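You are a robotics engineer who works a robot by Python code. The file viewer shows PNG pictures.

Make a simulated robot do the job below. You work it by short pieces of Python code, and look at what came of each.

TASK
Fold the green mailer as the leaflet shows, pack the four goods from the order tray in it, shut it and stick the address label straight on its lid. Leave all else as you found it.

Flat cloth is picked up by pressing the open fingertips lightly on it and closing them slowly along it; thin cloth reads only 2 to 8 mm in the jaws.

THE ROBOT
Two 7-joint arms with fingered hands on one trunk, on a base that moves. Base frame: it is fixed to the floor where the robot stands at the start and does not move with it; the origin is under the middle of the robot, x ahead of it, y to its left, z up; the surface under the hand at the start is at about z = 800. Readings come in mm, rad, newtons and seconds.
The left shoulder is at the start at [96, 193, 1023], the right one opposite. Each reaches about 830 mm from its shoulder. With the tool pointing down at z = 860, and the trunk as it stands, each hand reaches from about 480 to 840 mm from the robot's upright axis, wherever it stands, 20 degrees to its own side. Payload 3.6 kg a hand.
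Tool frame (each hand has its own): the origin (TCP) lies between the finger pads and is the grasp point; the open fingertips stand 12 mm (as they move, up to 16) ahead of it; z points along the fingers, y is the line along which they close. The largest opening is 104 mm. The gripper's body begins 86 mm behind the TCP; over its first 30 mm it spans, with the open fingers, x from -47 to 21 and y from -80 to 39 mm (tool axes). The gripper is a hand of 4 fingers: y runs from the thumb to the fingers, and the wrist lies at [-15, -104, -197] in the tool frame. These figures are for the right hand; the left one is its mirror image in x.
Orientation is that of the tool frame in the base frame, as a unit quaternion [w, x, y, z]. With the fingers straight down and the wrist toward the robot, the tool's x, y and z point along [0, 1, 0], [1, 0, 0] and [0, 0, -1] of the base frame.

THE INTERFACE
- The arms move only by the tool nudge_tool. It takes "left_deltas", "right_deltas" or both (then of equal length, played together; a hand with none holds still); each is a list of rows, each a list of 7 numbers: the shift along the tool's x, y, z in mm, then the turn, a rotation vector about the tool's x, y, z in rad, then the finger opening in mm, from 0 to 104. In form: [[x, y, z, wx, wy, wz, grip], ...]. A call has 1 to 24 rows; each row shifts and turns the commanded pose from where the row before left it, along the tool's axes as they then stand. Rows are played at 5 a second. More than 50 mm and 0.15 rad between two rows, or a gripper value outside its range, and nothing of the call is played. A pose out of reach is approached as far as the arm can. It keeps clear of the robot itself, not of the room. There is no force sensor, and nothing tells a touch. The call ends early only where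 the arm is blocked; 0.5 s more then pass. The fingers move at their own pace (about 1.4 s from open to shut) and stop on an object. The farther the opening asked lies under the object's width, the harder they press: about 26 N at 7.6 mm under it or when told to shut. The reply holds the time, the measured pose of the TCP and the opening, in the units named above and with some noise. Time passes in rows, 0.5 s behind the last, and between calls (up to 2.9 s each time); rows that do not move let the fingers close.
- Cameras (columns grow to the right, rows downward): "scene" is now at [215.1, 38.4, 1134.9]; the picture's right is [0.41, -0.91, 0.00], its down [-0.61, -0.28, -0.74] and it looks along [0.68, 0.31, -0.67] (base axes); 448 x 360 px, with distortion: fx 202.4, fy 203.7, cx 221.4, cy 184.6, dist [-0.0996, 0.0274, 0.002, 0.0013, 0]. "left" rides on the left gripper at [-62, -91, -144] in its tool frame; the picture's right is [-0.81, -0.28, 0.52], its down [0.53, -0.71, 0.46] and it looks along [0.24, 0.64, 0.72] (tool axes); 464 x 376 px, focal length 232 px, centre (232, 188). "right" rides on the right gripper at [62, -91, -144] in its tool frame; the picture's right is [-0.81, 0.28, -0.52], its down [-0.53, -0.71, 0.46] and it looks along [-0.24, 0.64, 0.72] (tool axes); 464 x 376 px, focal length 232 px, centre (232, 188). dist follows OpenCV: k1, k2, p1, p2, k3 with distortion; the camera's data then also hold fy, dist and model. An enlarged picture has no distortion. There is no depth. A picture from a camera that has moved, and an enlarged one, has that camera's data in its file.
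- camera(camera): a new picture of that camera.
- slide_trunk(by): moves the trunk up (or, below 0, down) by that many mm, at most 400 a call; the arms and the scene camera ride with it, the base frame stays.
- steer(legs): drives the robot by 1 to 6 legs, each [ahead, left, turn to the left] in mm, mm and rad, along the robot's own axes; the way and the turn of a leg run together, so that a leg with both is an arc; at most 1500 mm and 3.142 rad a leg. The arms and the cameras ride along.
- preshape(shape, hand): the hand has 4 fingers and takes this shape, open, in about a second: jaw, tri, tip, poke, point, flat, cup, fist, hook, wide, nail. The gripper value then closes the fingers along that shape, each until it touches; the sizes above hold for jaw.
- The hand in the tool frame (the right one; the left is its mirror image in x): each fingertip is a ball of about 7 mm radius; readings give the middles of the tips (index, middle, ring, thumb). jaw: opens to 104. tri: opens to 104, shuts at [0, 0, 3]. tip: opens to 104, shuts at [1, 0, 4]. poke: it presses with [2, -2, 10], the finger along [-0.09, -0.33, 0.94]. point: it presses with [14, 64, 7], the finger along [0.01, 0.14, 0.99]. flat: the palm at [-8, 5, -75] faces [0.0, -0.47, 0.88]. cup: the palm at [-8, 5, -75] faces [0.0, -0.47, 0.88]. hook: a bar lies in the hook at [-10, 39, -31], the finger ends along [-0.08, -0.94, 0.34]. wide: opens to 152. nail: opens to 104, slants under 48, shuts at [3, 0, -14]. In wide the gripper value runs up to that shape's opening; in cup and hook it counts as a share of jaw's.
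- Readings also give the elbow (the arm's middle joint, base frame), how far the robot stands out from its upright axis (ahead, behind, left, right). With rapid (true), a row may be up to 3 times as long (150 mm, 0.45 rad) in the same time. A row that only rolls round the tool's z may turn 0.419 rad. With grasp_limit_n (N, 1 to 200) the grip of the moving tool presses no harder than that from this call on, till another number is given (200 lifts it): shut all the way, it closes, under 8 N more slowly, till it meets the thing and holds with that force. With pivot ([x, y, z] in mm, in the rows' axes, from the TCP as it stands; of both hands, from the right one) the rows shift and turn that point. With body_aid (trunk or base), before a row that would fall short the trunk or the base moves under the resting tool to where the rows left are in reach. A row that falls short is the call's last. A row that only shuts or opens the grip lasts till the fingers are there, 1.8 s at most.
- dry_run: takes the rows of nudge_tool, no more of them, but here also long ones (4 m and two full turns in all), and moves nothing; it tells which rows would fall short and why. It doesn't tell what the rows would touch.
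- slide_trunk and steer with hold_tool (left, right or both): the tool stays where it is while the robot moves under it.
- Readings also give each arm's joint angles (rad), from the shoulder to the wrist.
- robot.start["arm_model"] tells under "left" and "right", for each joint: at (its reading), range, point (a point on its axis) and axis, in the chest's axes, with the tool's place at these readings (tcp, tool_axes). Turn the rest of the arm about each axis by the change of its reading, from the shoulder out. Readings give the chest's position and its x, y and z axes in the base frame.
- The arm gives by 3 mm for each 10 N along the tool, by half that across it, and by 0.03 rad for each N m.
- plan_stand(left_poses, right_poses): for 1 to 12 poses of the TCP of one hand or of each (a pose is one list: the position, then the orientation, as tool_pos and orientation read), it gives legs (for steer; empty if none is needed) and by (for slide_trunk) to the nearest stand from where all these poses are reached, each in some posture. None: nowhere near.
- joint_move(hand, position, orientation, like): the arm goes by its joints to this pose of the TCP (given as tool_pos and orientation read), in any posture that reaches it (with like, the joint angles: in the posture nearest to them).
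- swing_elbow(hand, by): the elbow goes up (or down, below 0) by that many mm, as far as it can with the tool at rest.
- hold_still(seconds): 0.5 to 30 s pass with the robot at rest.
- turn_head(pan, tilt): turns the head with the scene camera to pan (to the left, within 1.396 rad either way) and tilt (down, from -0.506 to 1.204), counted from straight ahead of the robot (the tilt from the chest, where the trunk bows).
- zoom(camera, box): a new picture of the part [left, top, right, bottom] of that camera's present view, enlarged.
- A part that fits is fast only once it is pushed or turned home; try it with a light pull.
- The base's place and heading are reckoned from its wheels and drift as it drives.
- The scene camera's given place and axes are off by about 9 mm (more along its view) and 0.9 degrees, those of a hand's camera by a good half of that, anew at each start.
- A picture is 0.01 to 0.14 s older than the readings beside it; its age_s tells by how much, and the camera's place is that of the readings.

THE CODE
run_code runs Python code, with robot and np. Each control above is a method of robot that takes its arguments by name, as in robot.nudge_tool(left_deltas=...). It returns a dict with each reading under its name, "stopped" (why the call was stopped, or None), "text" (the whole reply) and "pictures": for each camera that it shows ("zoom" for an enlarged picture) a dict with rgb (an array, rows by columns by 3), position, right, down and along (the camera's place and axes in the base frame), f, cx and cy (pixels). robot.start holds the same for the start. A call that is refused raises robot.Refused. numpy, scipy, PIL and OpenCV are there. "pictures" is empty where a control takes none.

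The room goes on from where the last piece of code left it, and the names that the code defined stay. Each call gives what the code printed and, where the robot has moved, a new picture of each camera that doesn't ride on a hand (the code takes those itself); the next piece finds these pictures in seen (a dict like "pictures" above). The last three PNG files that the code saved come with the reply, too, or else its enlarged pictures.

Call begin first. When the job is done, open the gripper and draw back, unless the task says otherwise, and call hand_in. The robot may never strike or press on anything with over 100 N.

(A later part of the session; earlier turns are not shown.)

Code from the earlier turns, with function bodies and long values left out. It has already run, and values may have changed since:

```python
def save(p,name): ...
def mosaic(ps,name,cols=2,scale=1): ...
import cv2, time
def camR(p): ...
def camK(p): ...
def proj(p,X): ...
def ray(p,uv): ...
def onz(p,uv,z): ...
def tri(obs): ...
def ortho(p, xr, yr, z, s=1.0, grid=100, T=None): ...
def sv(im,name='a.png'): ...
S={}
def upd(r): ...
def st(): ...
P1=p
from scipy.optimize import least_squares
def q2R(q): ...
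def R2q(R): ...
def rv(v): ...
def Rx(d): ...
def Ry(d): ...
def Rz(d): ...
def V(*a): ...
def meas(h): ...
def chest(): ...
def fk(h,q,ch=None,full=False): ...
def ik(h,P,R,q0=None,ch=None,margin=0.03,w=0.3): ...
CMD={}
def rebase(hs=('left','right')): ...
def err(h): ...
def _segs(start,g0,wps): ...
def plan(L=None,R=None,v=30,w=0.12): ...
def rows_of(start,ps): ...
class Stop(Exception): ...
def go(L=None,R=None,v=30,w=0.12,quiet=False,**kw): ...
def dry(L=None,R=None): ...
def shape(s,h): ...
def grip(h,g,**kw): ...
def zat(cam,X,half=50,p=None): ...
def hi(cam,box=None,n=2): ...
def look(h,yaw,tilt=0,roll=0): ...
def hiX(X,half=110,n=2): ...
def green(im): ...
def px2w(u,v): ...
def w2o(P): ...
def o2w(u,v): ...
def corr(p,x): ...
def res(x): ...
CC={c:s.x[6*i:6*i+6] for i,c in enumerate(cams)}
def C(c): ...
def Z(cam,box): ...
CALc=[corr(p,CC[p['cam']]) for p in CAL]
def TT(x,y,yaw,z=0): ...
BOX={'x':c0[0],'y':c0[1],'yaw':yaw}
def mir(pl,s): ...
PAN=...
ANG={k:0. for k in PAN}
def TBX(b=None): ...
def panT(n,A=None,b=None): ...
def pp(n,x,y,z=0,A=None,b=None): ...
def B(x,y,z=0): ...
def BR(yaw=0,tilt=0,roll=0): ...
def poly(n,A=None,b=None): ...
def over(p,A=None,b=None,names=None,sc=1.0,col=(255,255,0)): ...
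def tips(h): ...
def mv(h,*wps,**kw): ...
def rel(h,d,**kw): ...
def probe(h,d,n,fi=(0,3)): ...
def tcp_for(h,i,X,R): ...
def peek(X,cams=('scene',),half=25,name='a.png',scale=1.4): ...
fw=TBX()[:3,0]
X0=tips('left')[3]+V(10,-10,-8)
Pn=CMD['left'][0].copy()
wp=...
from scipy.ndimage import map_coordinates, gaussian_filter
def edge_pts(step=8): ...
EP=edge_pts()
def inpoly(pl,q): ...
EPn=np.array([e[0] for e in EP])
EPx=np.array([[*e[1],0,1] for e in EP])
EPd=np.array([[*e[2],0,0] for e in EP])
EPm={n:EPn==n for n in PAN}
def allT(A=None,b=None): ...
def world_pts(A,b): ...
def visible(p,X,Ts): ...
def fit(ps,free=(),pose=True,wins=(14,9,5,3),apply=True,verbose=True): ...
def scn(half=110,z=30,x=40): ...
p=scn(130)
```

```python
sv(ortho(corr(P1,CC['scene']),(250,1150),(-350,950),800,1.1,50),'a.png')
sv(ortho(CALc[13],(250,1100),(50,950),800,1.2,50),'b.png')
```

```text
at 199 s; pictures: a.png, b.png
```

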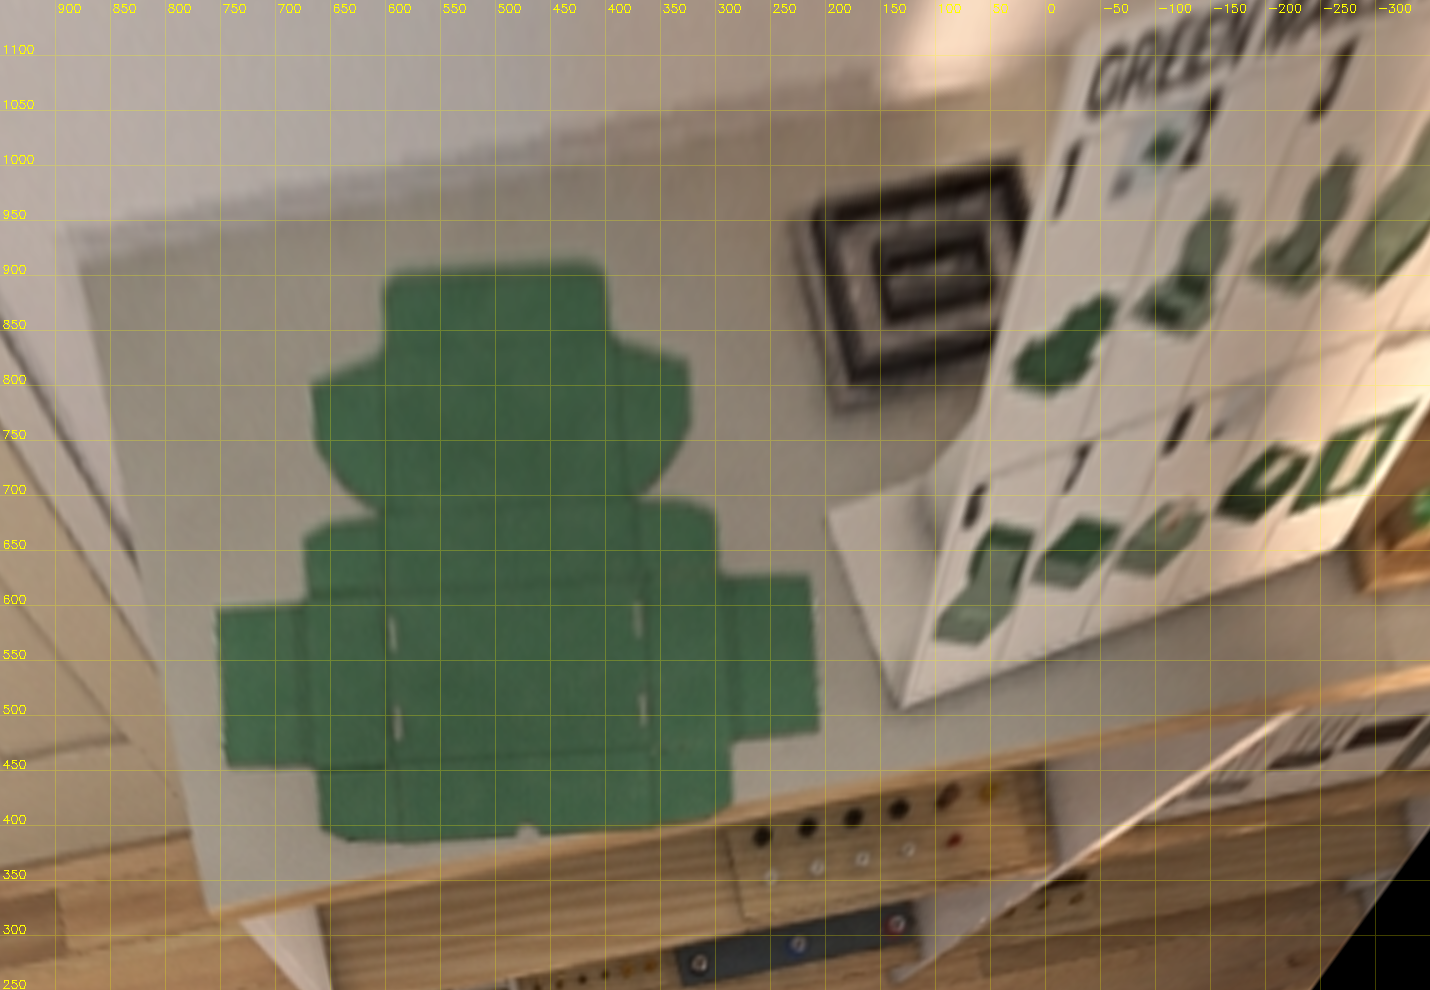

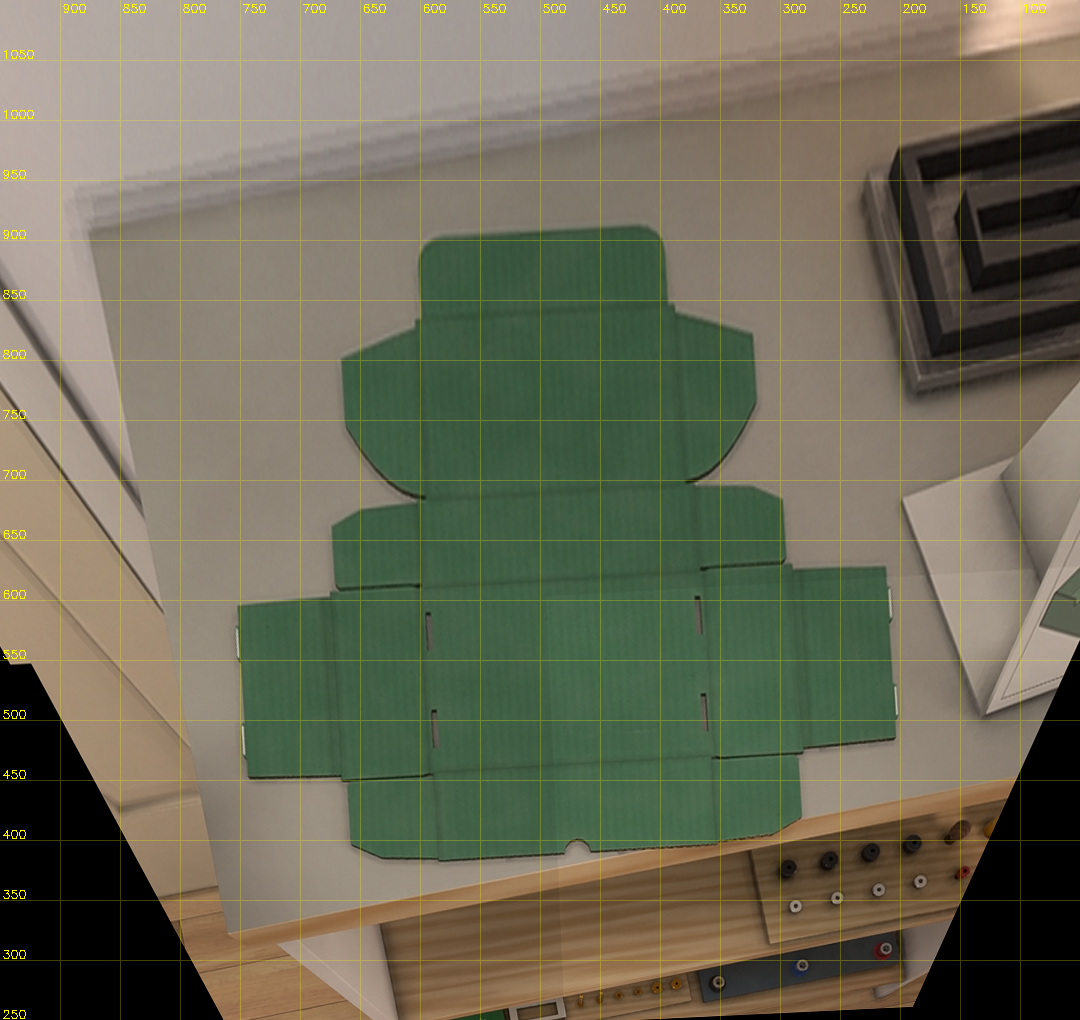

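```python
TAB=TT(322,760,11.15,800)
def Tb(u,v,z=0): return (TAB@V(u,v,z,1))[:3]
def inT(X): return (np.linalg.inv(TAB)@np.r_[X[:3],1])[:3]
def inB(X): return (np.linalg.inv(TBX())@np.r_[X[:3],1])[:3]
def drag(hs,x,y,yaw,v=8,n=8,**kw):
    T0=TBX(); W={}
    for h in hs:
        W[h]=[]
        for t in np.arange(1,n+1)/n:
            D=TBX({'x':BOX['x']+(x-BOX['x'])*t,'y':BOX['y']+(y-BOX['y'])*t,'yaw':BOX['yaw']+(yaw-BOX['yaw'])*t})@np.linalg.inv(T0)
            W[h].append((D[:3,:3]@CMD[h][0]+D[:3,3],D[:3,:3]@CMD[h][1]))
    go(L=W.get('left'),R=W.get('right'),v=v,**kw); BOX.update(x=x,y=y,yaw=yaw)
t=Tb(113,-240)
drag(['right'],t[0],t[1],11.15)
p=scn(130); fit([p],['front'],wins=(20,14,9,5,3)); sv(over(p,sc=1.0)); print(t)
```

```text
right [505.  499.1 814.2] err [ 1.8 -2.8  4.2] [ 0.1 -0.3 -0.2] w 58.1
{'x': 476.8, 'y': 550.1, 'yaw': 6.3, 'front': 2.1} n 46 med 0.79
[479.278 546.382 800.   ]
at 203 s; pictures: scene, a.png
```

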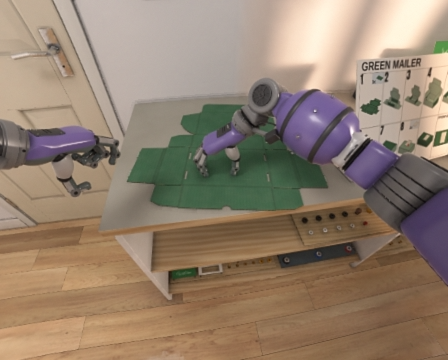

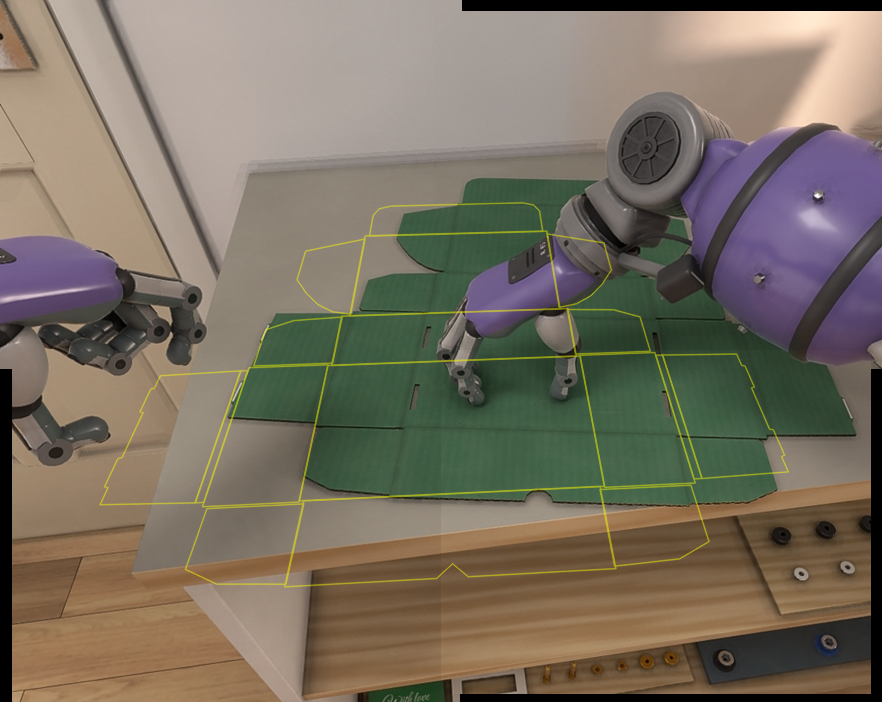

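```python
BOX.update(x=545.5,y=477.6,yaw=0.9); fit([p],[])
rel('right',(0,0,25),quiet=True); grip('right',104)
mv('right',(B(15,-10,30),BR(80)),(B(15,-10,14),))
probe('right',(0,0,-1.5),5,(0,1,3))
peek(tips('right')[0],('scene',),half=20,name='a.png'); peek(tips('right')[3],('scene',),half=20,name='b.png');
```

```text
{'x': 545.6, 'y': 477.7, 'yaw': 0.9} n 264 med 0.43
right [559.9 468.5 813. ] err [-0.9  0.6 -2.5] [0.2 0.4 0.1] w 103.6
[560.8 467.9 814. ] err [-0.8  0.7 -1.3] [0.1 0.3 0.1] tips [[6.0, 58.1, 2.5], [-11.4, 59.0, 4.4], [0.1, -59.6, 1.2]] z [810.3 808.3 811.4]
[560.8 467.9 812.5] err [-0.4  0.7  2.1] [0.4 0.2 0.2] tips [[6.0, 58.1, 2.5], [-11.4, 59.0, 4.4], [0.1, -59.6, 1.2]] z [812.5 810.5 813.1]
[560.8 467.9 811. ] err [-0.1  0.2  3.1] [ 0.7 -0.4  0.2] tips [[6.0, 58.1, 2.5], [-11.4, 59.0, 4.4], [0.1, -59.6, 1.2]] z [812.3 810.5 812.2]
[560.8 467.9 809.5] err [0.4 0.7 3.3] [ 1.  -0.3  0.2] tips [[6.0, 58.1, 2.5], [-9.9, 58.2, 3.8], [0.1, -59.6, 1.2]] z [811.3 810.1 810.5]
[560.8 467.9 808. ] err [0.2 0.6 4.3] [ 1.2 -0.6  0.2] tips [[6.0, 58.1, 2.5], [-10.4, 58.6, 3.9], [0.1, -59.6, 1.2]] z [811.1 809.8 809.8]
at 208 s; pictures: scene, a.png, b.png
```

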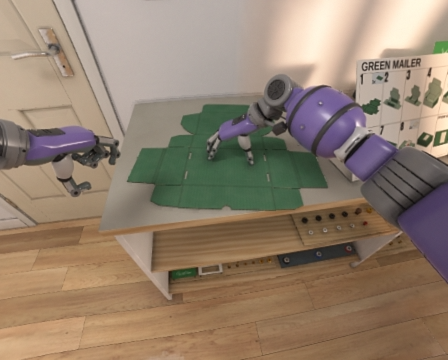

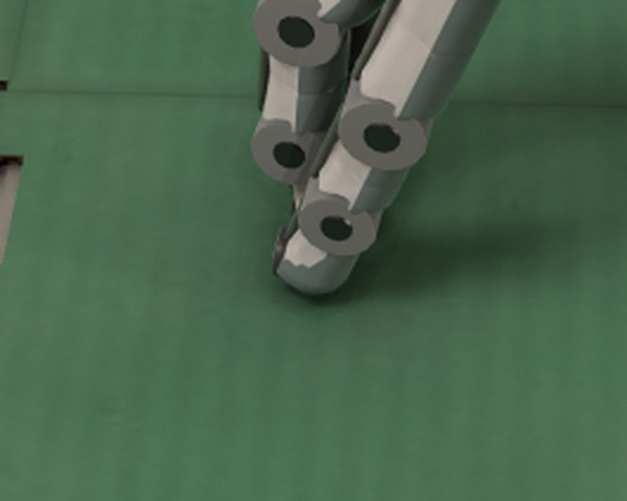

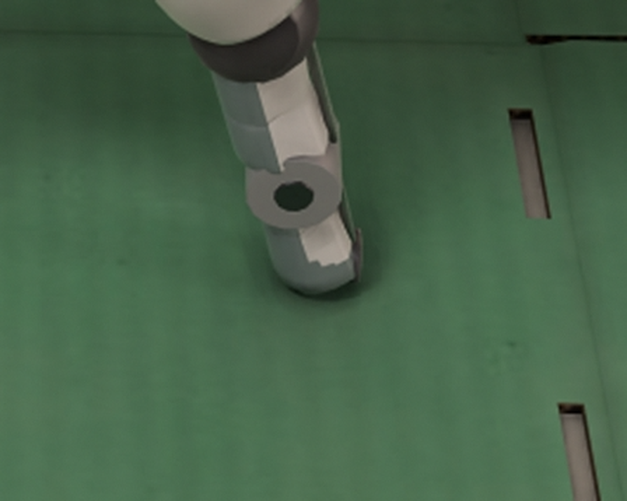

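```python
b0=dict(BOX)
drag(['right'],BOX['x']-12,BOX['y']+10,BOX['yaw']+2,v=4,n=4)
p=scn(130); fit([p],['front'],wins=(20,14,9,5,3)); sv(over(p,sc=1.0)); print(b0)
```

```text
right [549.7 479.1 811.9] err [0.6 0.7 3.9] [ 1.2 -0.3 -0.4] w 96.9
{'x': 545.3, 'y': 478.1, 'yaw': 0.9, 'front': 2.0} n 276 med 0.49
{'x': 545.6471505660372, 'y': 477.65367655819796, 'yaw': 0.9329841792756371}
at 212 s; pictures: scene, a.png
```

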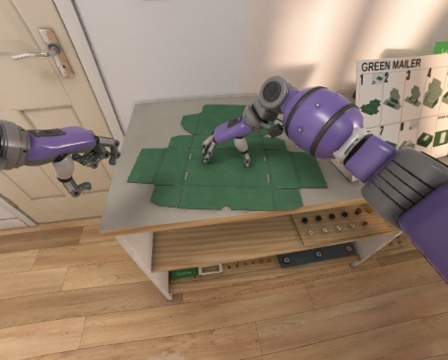

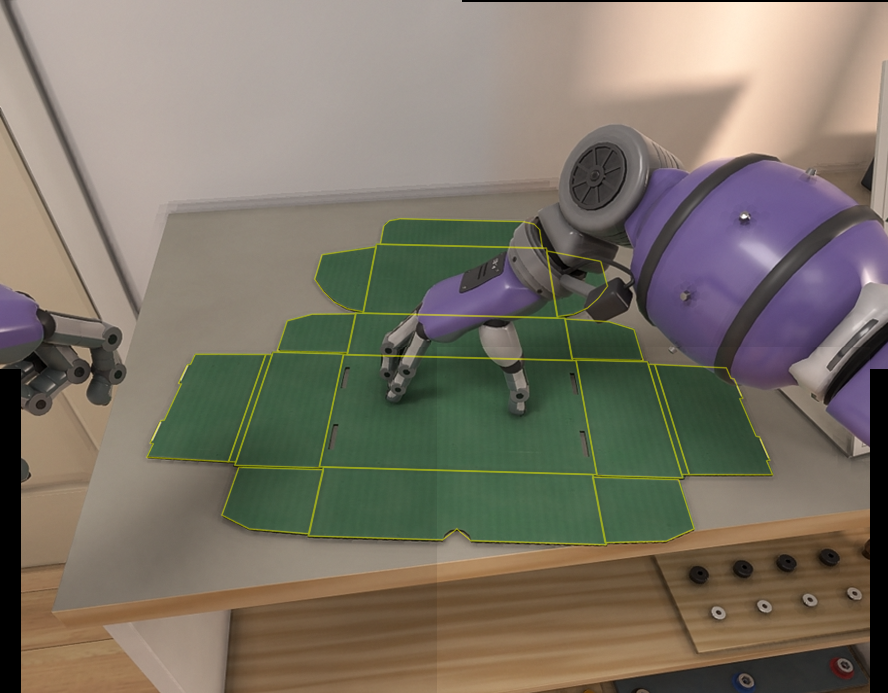

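```python
mv('right',(CMD['right'][0]+V(0,0,60),),(V(380,270,930),look(0,35,10)),v=30)
Rl=BR(-10,-3)
P=tcp_for('left',0,B(86,225,12),Rl); print(P,ik('left',P,Rl))
mv('left',(P+V(0,0,50),Rl),(P,))
def touch(h,d=(0,0,-1.5),n=10,thr=1.8):
    d=np.array(d,float); u=d/np.linalg.norm(d); es=[]
    e0=-err(h)[0]@u
    for i in range(n):
        rel(h,d,quiet=True); e=-err(h)[0]@u; es.append(round(float(e),1))
        if e>max(e0,-0.5)+thr: break
    print(h,'touch',round(float(e0),1),es,'tips z',tips(h)[:,2].round(1),'cmd',CMD[h][0].round(1))
touch('left',n=6,thr=1.0)
```

```text
right [379.6 269.2 929. ] err [-0.4 -0.8 -1. ] [ 0.  -0.1  0.1] w 103.7
[596.15  710.408 803.926] (array([ 1.502,  0.468, -0.595,  1.196,  0.709, -1.265,  0.115]), 0.0005298488228805419)
left [595.9 711.7 801.7] err [-0.3  1.3 -2.2] [0.3 0.1 0.2] w 50.1
left touch -2.2 [-2.4, -2.1, -1.9, -0.6, 0.7] tips z [807.1 844.  852.1 811.8] cmd [596.2 710.4 796.4]
at 222 s; pictures: scene
```

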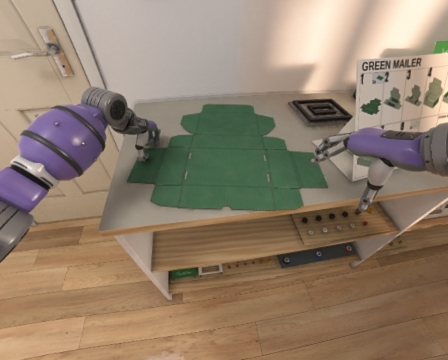

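```python
rel('left',(0,0,0.5),quiet=True)
rel('left',(-50,0,0),v=5)
p=scn(130); BOX['yaw']+=7; BOX['x']-=6; BOX['y']-=8; fit([p],[],wins=(30,20,14,9,5,3)); sv(over(p,sc=1.0))
```

```text
left [547.5 710.6 797. ] err [1.3 0.2 0.1] [ 0.1 -0.1  0.3] w 49.8
{'x': 526.8, 'y': 473.2, 'yaw': 6.0} n 298 med 0.38
at 225 s; pictures: scene, a.png
```

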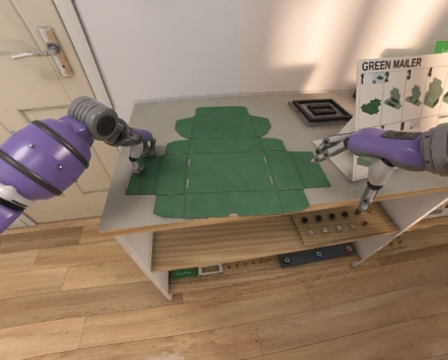

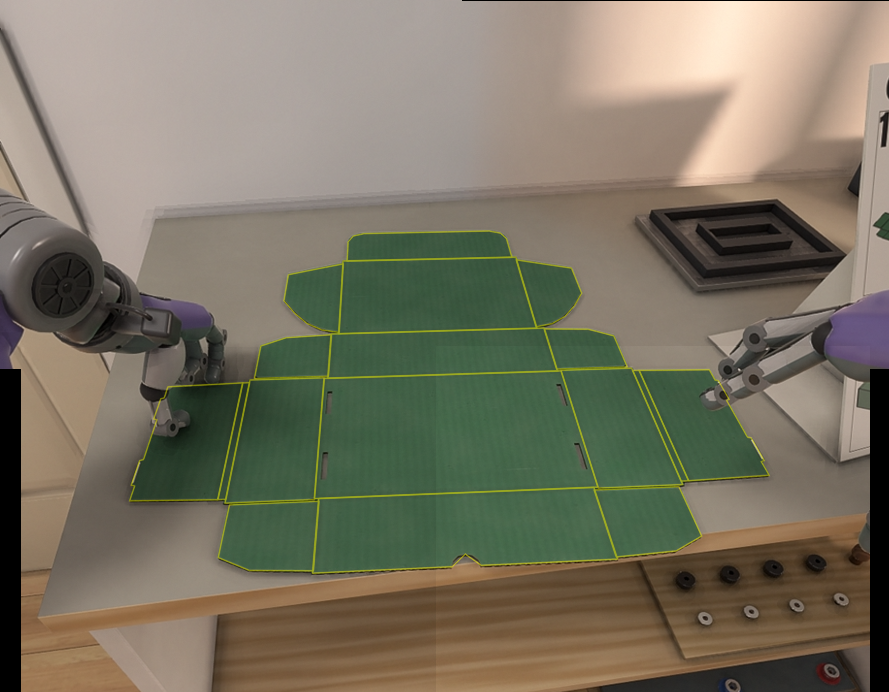

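```python
rel('left',(-48,0,0),v=5)
p=scn(130); BOX['yaw']+=6; BOX['x']-=24; BOX['y']-=5; fit([p],[],wins=(30,20,14,9,5,3)); sv(over(p,sc=1.0)); print(inT(B(0,0)),inT(B(-150,-115)),inT(B(-150,115)))
```

```text
left [499.4 710.1 797.5] err [ 1.2 -0.3  0.6] [ 0.1 -0.1  0.3] w 49.7
{'x': 507.7, 'y': 466.0, 'yaw': 12.7} n 299 med 0.33
[ 125.372 -324.394    1.457] [ -21.485 -443.381    1.457] [ -27.662 -213.464    1.457]
at 227 s; pictures: scene, a.png
```

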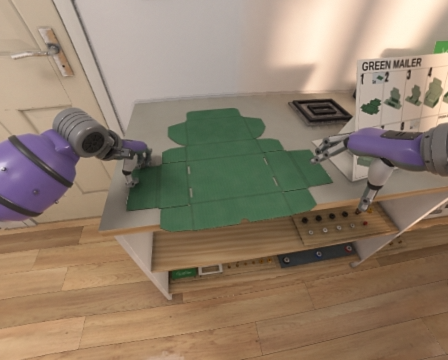

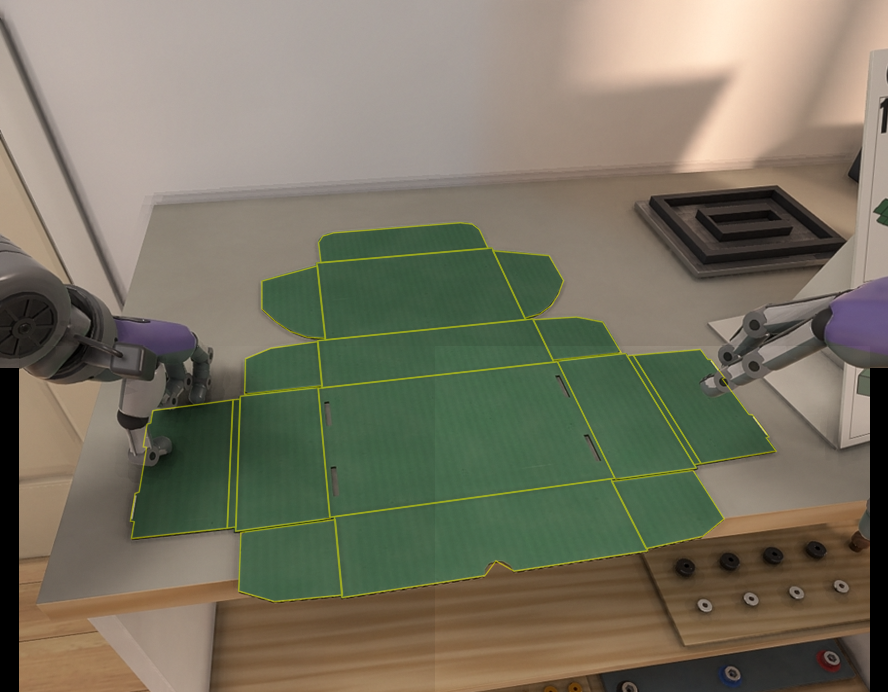

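```python
mv('left',(CMD['left'][0]+V(4,0,0),),(CMD['left'][0]+V(4,0,60),),(V(420,720,930),look(0,-30,10)),v=30)
def drive(x,y,hd,**kw):
    X,Y,H=S['robot x, y, heading']; d=Rz(-np.degrees(H))@V(x-X,y-Y,0)
    legs=[]
    if np.hypot(d[0],d[1])>2: legs.append([float(d[0]),float(d[1]),0])
    if abs(hd-H)>0.004: legs.append([0,0,float(hd-H)])
    r=upd(robot.steer(legs=legs,**kw)); rebase(); print('robot',S['robot x, y, heading'],S['stopped'])
t=Tb(-500,-260); drive(t[0],t[1],0.195)
p=scn(120); fit([p],['front'],wins=(20,14,9,5,3)); sv(over(p,sc=1.0)); st()
```

```text
left [420.9 719.2 928.2] err [ 0.9 -0.8 -1.8] [ 0.4 -0.1  0. ] w 49.7
robot [-119.1, 408.8, 0.199] None
{'x': 507.0, 'y': 464.8, 'yaw': 12.7, 'front': 1.9} n 299 med 0.36
time 230.9; stopped None; left_tool_pos [337.5, 736.6, 928.4]; left_orientation [0.07, 0.822, 0.562, 0.05]; left_width 49.7; right_tool_pos [363.9, 285.2, 930.6]; right_orientation [0.035, 0.389, 0.917, 0.081]; right_width 103.7; robot x, y, heading [-119.1, 408.8, 0.199]; chest position [-56.2, 420.1, 1108.3]; trunk travel left (down, up) [-328.0, 208.0];
at 231 s; pictures: scene, a.png
```

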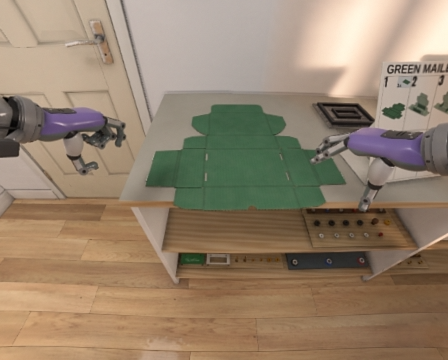

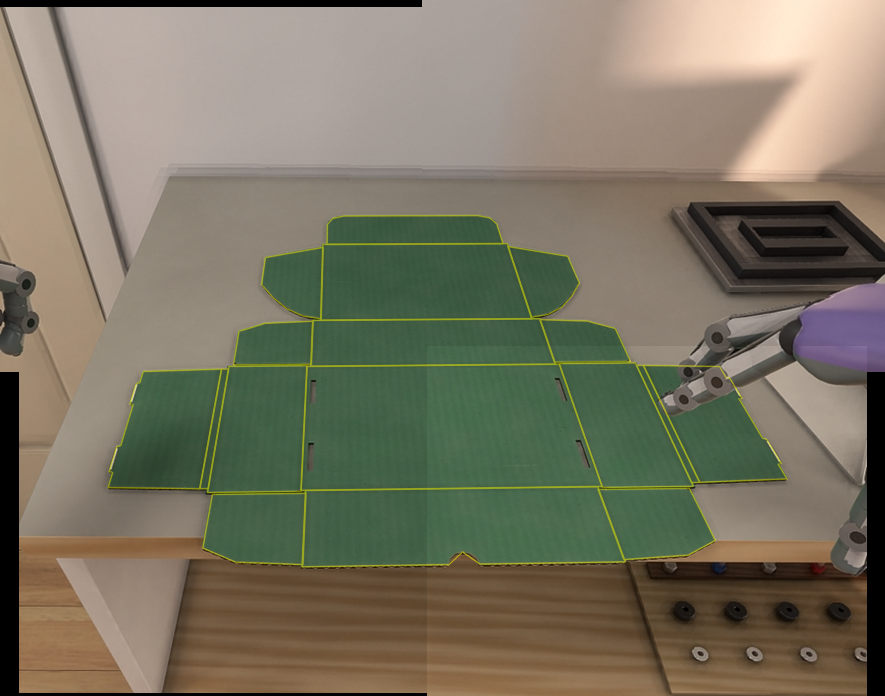

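```python
shape('jaw','left'); shape('flat','right'); print(S['right_fingertips'])
Rl=BR(-85,-0.7)
mv('left',(B(25,35,70),Rl),(B(25,35,16),))
touch('left',thr=3.0)
Rr=BR(15,20)
P=tcp_for('right',1,pp('front',-141,-55,-18),Rr); print(P,ik('right',P,Rr))
dry(R=[(P+V(-50,0,60),Rr),(P+V(-40,0,0),),(P,)])
```

```text
[[11.3, 92.6, -20.0], [-10.7, 100.9, -16.0], [-32.1, 92.2, -18.5], [47.9, 51.5, -44.5]]
left [523.9 504.1 817.3] err [ 0.2 -0.4 -0.2] [-0.   0.  -0.2] w 96.3
left touch -0.2 [0.8, 0.5, 2.4, 2.4, 4.8] tips z [810.6 810.8 814.4 813.4] cmd [523.7 504.5 810. ]
[294.341 345.406 731.863] (array([ 0.836,  1.135, -1.162,  2.418, -0.342, -0.975,  1.356]), 0.0001362648939290849)
right hand would fall short: row 1, 2, 3 (row 1: joint 4 at its end (1 is at the shoulder); short by 146.0 mm and 0.262 rad; another posture of the arm reaches the last pose; with body_aid the robot looks for a place from which the rows are in reach)
right fingertips at the last pose, as now bent (base frame): [[362.0, 393.0, 783.0], [382.0, 380.0, 785.0], [385.0, 356.0, 787.0], [310.0, 399.0, 795.0]]
at 241 s; pictures: scene
```

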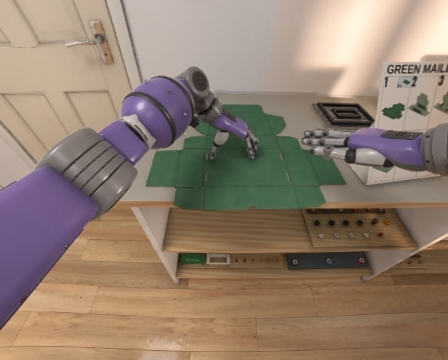

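```python
Rr=BR(35,20)
P=tcp_for('right',2,pp('front',-140,-55,-18),Rr); print(P,ik('right',P,Rr))
print([inT(P+Rr@np.array(t)) for t in S['right_fingertips']])
fw=TBX()[:3,0]; lf=TBX()[:3,1]
dry(R=[(P-fw*20-lf*60+V(0,0,110),Rr),(P-fw*28-lf*60+V(0,0,50),Rr),(P-fw*28-lf*30,),(P,)])
```

```text
[300.302 340.613 728.867] (array([ 0.674,  1.228, -0.87 ,  2.299,  0.016, -0.462,  0.926]), 0.0008595913280759887)
[array([ -44.855, -349.684,  -19.267]), array([ -22.122, -359.72 ,  -17.349]), array([ -14.62 , -384.158,  -14.387]), array([ -95.84 , -352.876,   -6.772])]
every row is in reach
right fingertips at the last pose, as now bent (base frame): [[347.0, 408.0, 781.0], [371.0, 403.0, 782.0], [382.0, 381.0, 784.0], [297.0, 396.0, 792.0]]
at 243 s; pictures: scene
```

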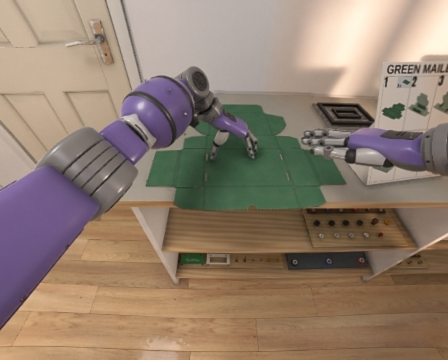

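```python
P=P+fw*2
mv('right',(P-fw*20-lf*60+V(0,0,110),Rr),(P-fw*30-lf*60+V(0,0,50),Rr),(P-fw*30-lf*30,),v=25)
mv('right',(P,),v=8)
def arc(h,fi,pan,x,y,off,angs,Rf,A=None):
    out=[]
    for a in angs:
        R=Rf(a) if callable(Rf) else Rf
        xx=x(a) if callable(x) else x; yy=y(a) if callable(y) else y
        out.append((tcp_for(h,fi,pp(pan,xx,yy,off,{**(A or {}),pan:a}),R),R))
    return out
mv('right',*arc('right',2,'front',lambda a:np.interp(a,[0,30],[-138,-130]),-55,-10,np.arange(0,36,5),Rr))
p=scn(90); ANG['front']=35; fit([p],['front','feL','feR']); sv(over(p,sc=1.2))
```

```text
right [280.2 305.5 729. ] err [0.6 0.3 0.1] [-0.2  0.1 -0.1] w 0.1
right [302.8 340.9 728.1] err [ 0.5 -0.2 -0.8] [-0.3  0.2 -0.1] w 0.1
right [313.8 345.1 766.4] err [-0.7  1.3 -0.8] [-0.2  0.2 -0.2] w 0.1
{'x': 509.4, 'y': 464.2, 'yaw': 12.9, 'front': 28.9, 'feL': 11.4, 'feR': 11.6} n 209 med 0.34
at 253 s; pictures: scene, a.png
```

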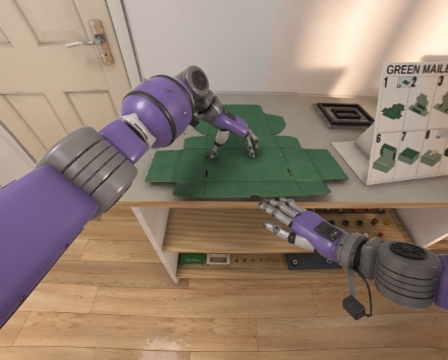

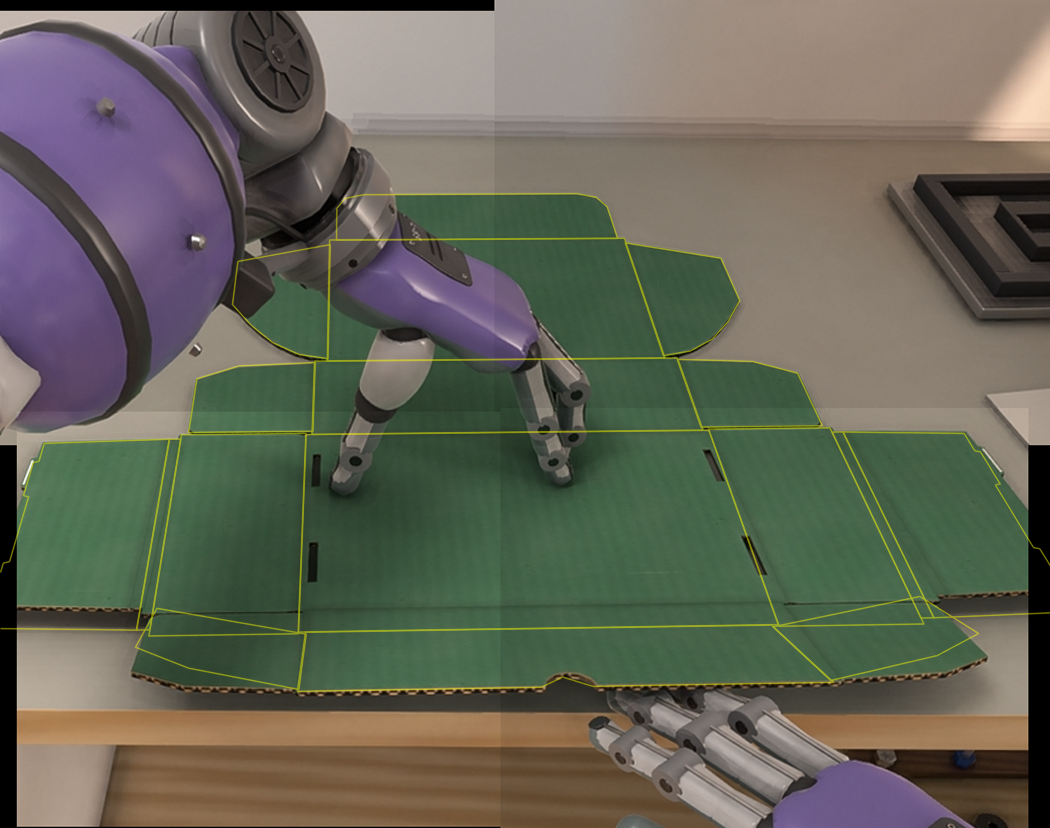

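```python
upd(robot.hold_still(seconds=0.5))
for h in('left','right'): print(h,err(h),S[h+'_fingertips'],[inB(t).round(1) for t in tips(h)])
peek(B(-40,20,10),('scene','left','right'),half=45,scale=1.0);
```

```text
left (array([ 2.223, -0.967,  6.143]), array([-1.162, -0.755,  0.129])) [[-5.7, 56.6, 2.4], [10.8, 60.2, 3.3], [27.2, 59.5, 0.5], [0.4, -59.7, 1.9]] [array([ 24.1, -22.3,  12.8]), array([ 40.8, -24.4,  12.1]), array([ 57.1, -22.3,  15. ]), array([20.2, 94.1, 12.1])]
right (array([-0.158,  1.497, -0.906]), array([-0.232,  0.041,  0.035])) [[11.2, 96.3, -24.2], [-9.6, 105.6, -18.8], [-32.7, 98.8, -24.7], [39.8, 57.4, -47.6]] [array([-155.5,  -15.8,   20.2]), array([-135. ,  -26.9,   18.3]), array([-128.7,  -50.6,   21.6]), array([-208.4,  -17.7,   29. ])]
at 253 s; pictures: scene, a.png
```

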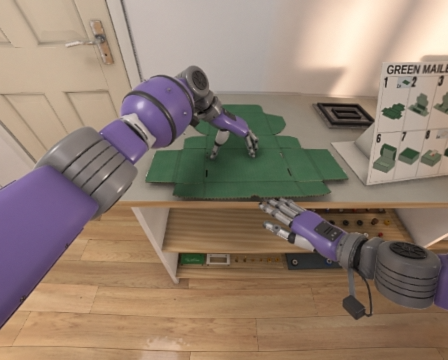

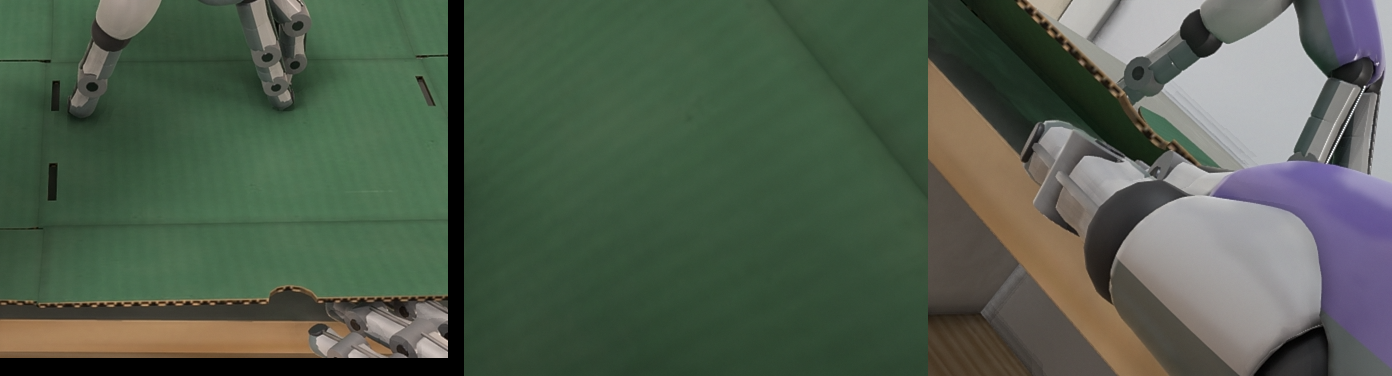

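```python
mv('right',*arc('right',2,'front',-138,-55,-10,[20,10,0,-5],Rr))
rel('left',(0,0,20),quiet=True)
ANG.update(front=8,feL=0,feR=0)
p=scn(100); fit([p],['front']); sv(over(p,sc=1.2))
mv('left',(B(-38,35,25),),(B(-38,35,15),)); touch('left',thr=3.5)
```

```text
right [307.9 338.5 728.1] err [ 0.6 -1.  -1. ] [ 0.1 -0.2 -0. ] w 0.1
{'x': 509.3, 'y': 463.9, 'yaw': 13.0, 'front': -70.5} n 294 med 0.36
left [463.4 491.  817. ] err [-1.   1.5  0.5] [-0.1 -0.1 -0.1] w 103.2
left touch 0.5 [1.5, 1.5, 2.6, 3.8, 5.4] tips z [812.  811.1 814.4 812.5] cmd [464.4 489.5 809. ]
at 260 s; pictures: scene, a.png
```

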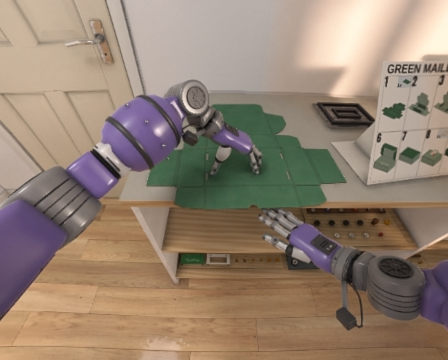

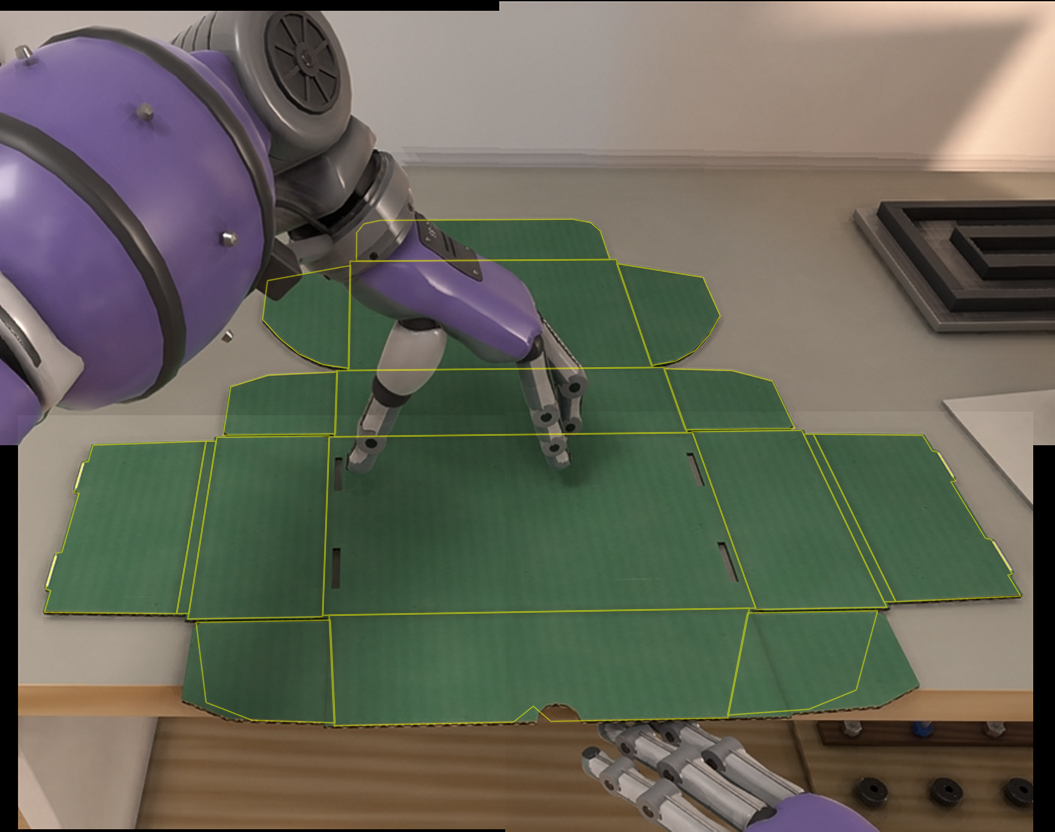

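```python
ANG['front']=5
def angs(ps,k,rng):
    # brute-force score of one hinge angle
    best=[]
    G=[]
    for p in ps:
        g=gaussian_filter(green(p['rgb']),1.0); I=gaussian_filter(np.log(p['rgb'].astype(np.float32).sum(-1)+30),1.0); G.append((g,I))
    def desc(n): return [n]+[m for c in PAN if PAN[c][0]==n for m in desc(c)]
    sel=np.isin(EPn,desc(k))
    for a in rng:
        X,D,Ts=world_pts({k:a},None); tot=0
        A2={**ANG,k:a}; hg=np.array([e[3] is None or abs(A2[e[3]])>35 for e in EP])
        for p,(g,I) in zip(ps,G):
            ok=sel&hg&visible(p,X,Ts); uv=proj(p,X[ok]); t=proj(p,X[ok]+D[ok])-uv; fin=np.isfinite(uv).all(1)&np.isfinite(t).all(1); uv=uv[fin]; t=t[fin]
            if not len(uv): continue
            t/=np.linalg.norm(t,axis=1)[:,None]; nn=np.c_[-t[:,1],t[:,0]]
            sm=lambda im,o: map_coordinates(im,(uv+nn*o).T[::-1],order=1,mode='constant')
            e=np.max([(np.abs(sm(g,o-1.5)-sm(g,o+1.5))*0.5+np.abs(sm(I,o-1.5)-sm(I,o+1.5))*0.8)*(np.maximum(sm(g,o-2),sm(g,o+2))>0.55) for o in(-1.5,0,1.5)],0)
            tot+=np.minimum(e,0.25).sum()
        best.append(tot)
    best=np.array(best); ANG[k]=float(list(rng)[best.argmax()]); print(k,ANG[k],'score',best.max().round(1),'median',np.median(best).round(1))
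mv('right',*arc('right',2,'front',lambda a:np.interp(a,[0,30],[-138,-134]),-55,-9,np.arange(0,96,6),lambda a:BR(35,np.interp(a,[20,90],[20,5]))))
for h in('left','right'): print(h,err(h),[inB(t).round(1) for t in tips(h)])
p=scn(100); angs([p],'front',np.arange(40,110,1.)); sv(over(p,sc=1.2))
```

```text
right [351.1 344.4 825.5] err [ 0.   0.8 -1.1] [0.1 0.5 0.4] w 0.1
left (array([ 2.182, -0.885,  4.843]), array([-1.066, -0.624,  0.242])) [array([-37.5, -24.6,  10. ]), array([-19.8, -23.8,   9.1]), array([ -3.9, -23.3,  12.5]), array([-40.3,  93.4,  10.3])]
right (array([ 0.048,  0.786, -1.064]), array([0.101, 0.513, 0.373])) [array([-110.8,  -17.5,   56.2]), array([-89.3, -29.1,  51. ]), array([-83.5, -50.6,  57.7]), array([-160.5,  -17.9,   76.5])]
front 92.0 score 14.5 median 4.5
at 264 s; pictures: scene, a.png
```

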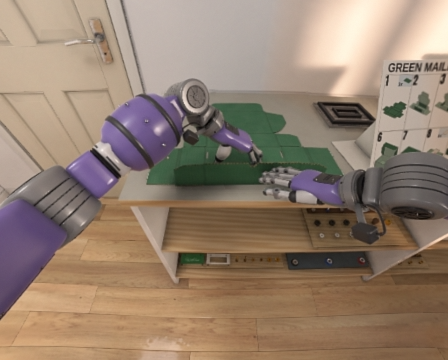

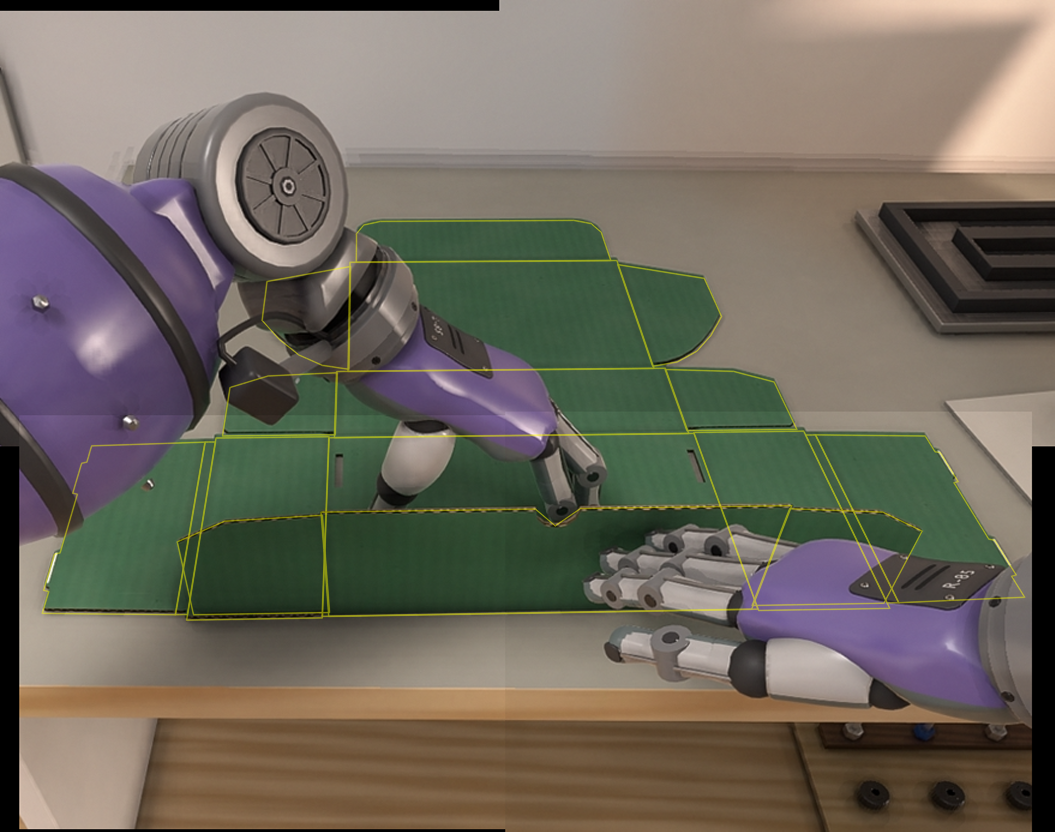

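```python
mv('right',*arc('right',2,'front',-134,-55,-9,np.arange(84,24,-8),lambda a:BR(35,np.interp(a,[20,90],[20,5]))))
p=scn(100); angs([p],'front',np.arange(20,100,1.)); sv(over(p,sc=1.0))
upd(robot.hold_still(seconds=15))
p=scn(100); angs([p],'front',np.arange(20,100,1.))
```

```text
right [313.3 337.7 763.8] err [ 1.   0.1 -1. ] [-0.4  0.1  0. ] w 0.1
front 55.0 score 18.5 median 6.6
front 55.0 score 18.5 median 6.6
at 281 s; pictures: scene, a.png
```

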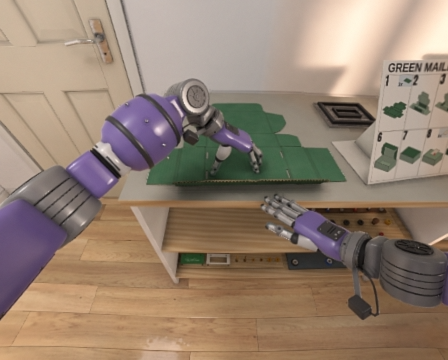

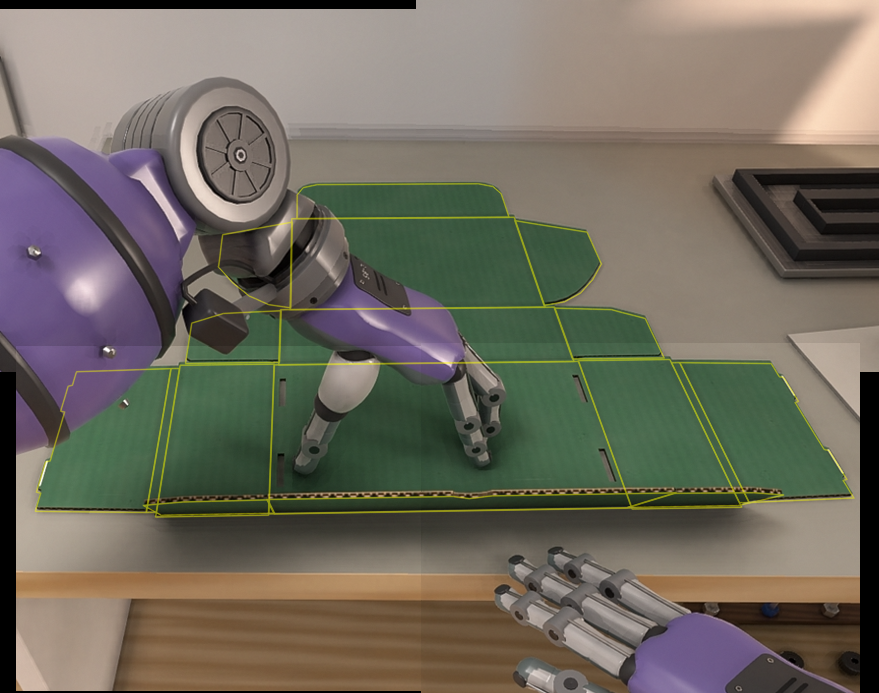

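```python
rel('left',(0,0,18),quiet=True)
mv('left',(B(15,35,25),),(B(15,35,14),)); touch('left',thr=3.0)
Rf=lambda a:BR(np.interp(a,[50,100],[35,20]),np.interp(a,[20,90,130],[20,0,-10]))
mv('right',*arc('right',1,'front',-134,-45,-9,np.arange(36,133,6),Rf))
for h in('left','right'): print(h,err(h),[inB(t).round(1) for t in tips(h)])
p=scn(100); angs([p],'front',np.arange(100,160,1.)); a=over(p)
mv('right',*arc('right',1,'front',-134,-45,-9,np.arange(124,56,-8),Rf))
p=scn(100); angs([p],'front',np.arange(50,130,1.)); mosaic([a,over(p)],'a.png')
```

```text
left [517.1 501.2 817.3] err [ 1.  -0.2  1.8] [-0.2  0.1 -0.2] w 103.3
left touch 1.8 [1.6, 2.7, 3.9, 4.9] tips z [811.6 810.7 813.9 812.9] cmd [516.1 501.4 809.5]
right [378.5 361.  851.6] err [-0.8  0.9  0.9] [ 0.1 -0.2  0.3] w 0.1
left (array([ 1.245, -0.93 ,  4.743]), array([-0.971, -0.492,  0.017])) [array([ 14.4, -24.4,  10.3]), array([ 31. , -23.2,   9. ]), array([ 48. , -23.3,  12.7]), array([12. , 93.6, 10.9])]
right (array([-0.756,  0.915,  0.884]), array([ 0.098, -0.233,  0.3  ])) [array([-61.7, -26. ,  57.7]), array([-46.2, -42.6,  51.2]), array([-45.5, -67.4,  57.5]), array([-103.9,  -11. ,   87.3])]
front 133.0 score 6.8 median 4.7
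right [332.2 330.5 810.8] err [ 1.8  1.1 -1.1] [-0.3  0.2 -0.1] w 0.1
front 86.0 score 14.2 median 5.2
at 291 s; pictures: scene, a.png
```

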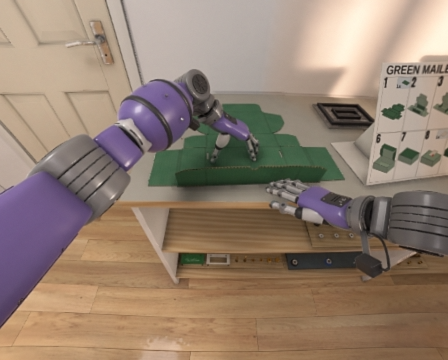

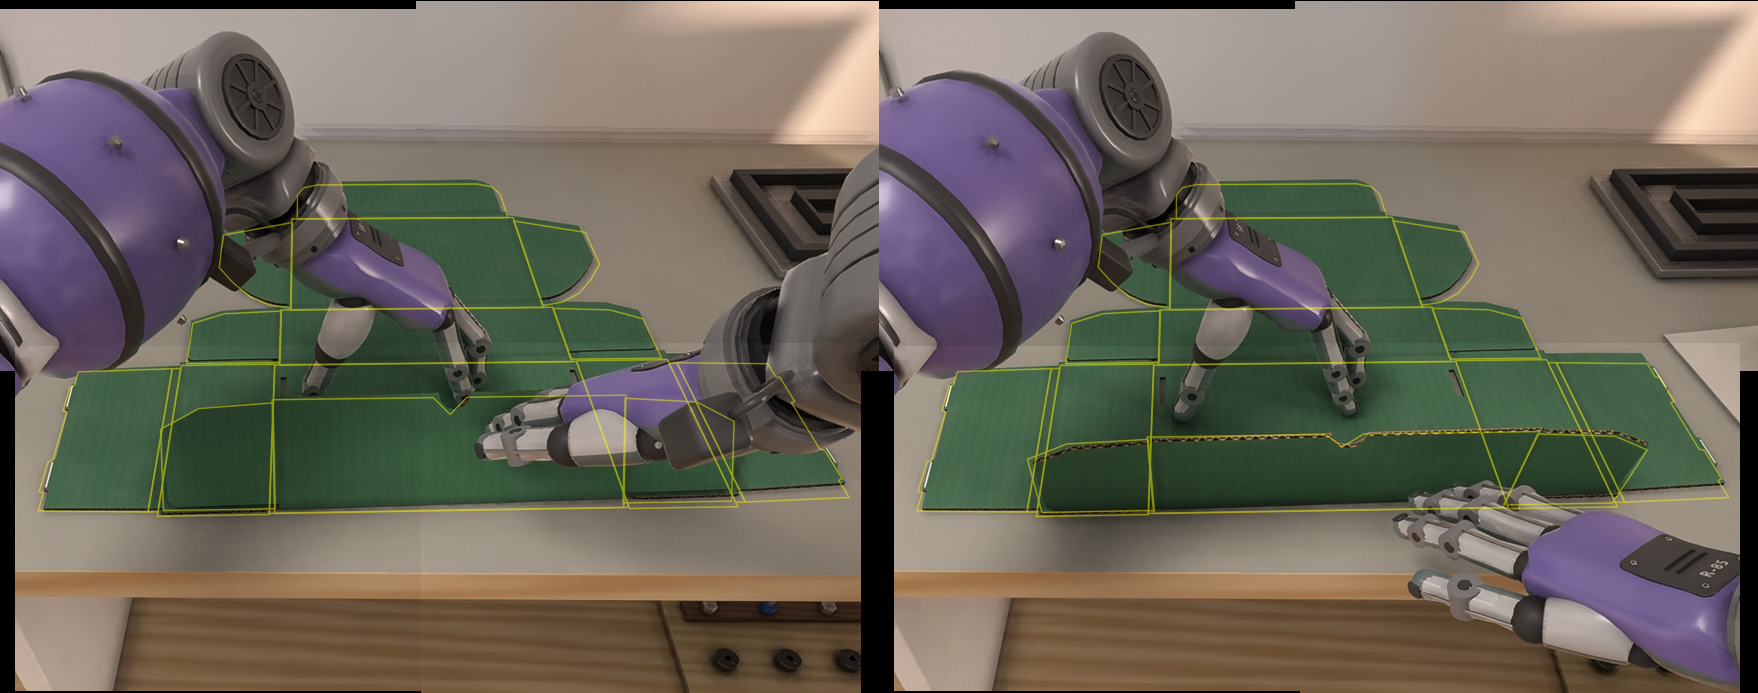

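```python
fit([p],['front']); angs([p],'front',np.arange(50,130,1.)); fit([p],['front','feL','feR'],wins=(5,3)); sv(over(p,sc=1.3))
```

```text
{'x': 516.9, 'y': 463.7, 'yaw': 14.2, 'front': 81.2} n 295 med 0.55
front 80.0 score 17.6 median 5.5
{'x': 517.0, 'y': 463.8, 'yaw': 14.2, 'front': 80.7, 'feL': -2.8, 'feR': -1.5} n 297 med 0.45
at 291 s; pictures: a.png
```

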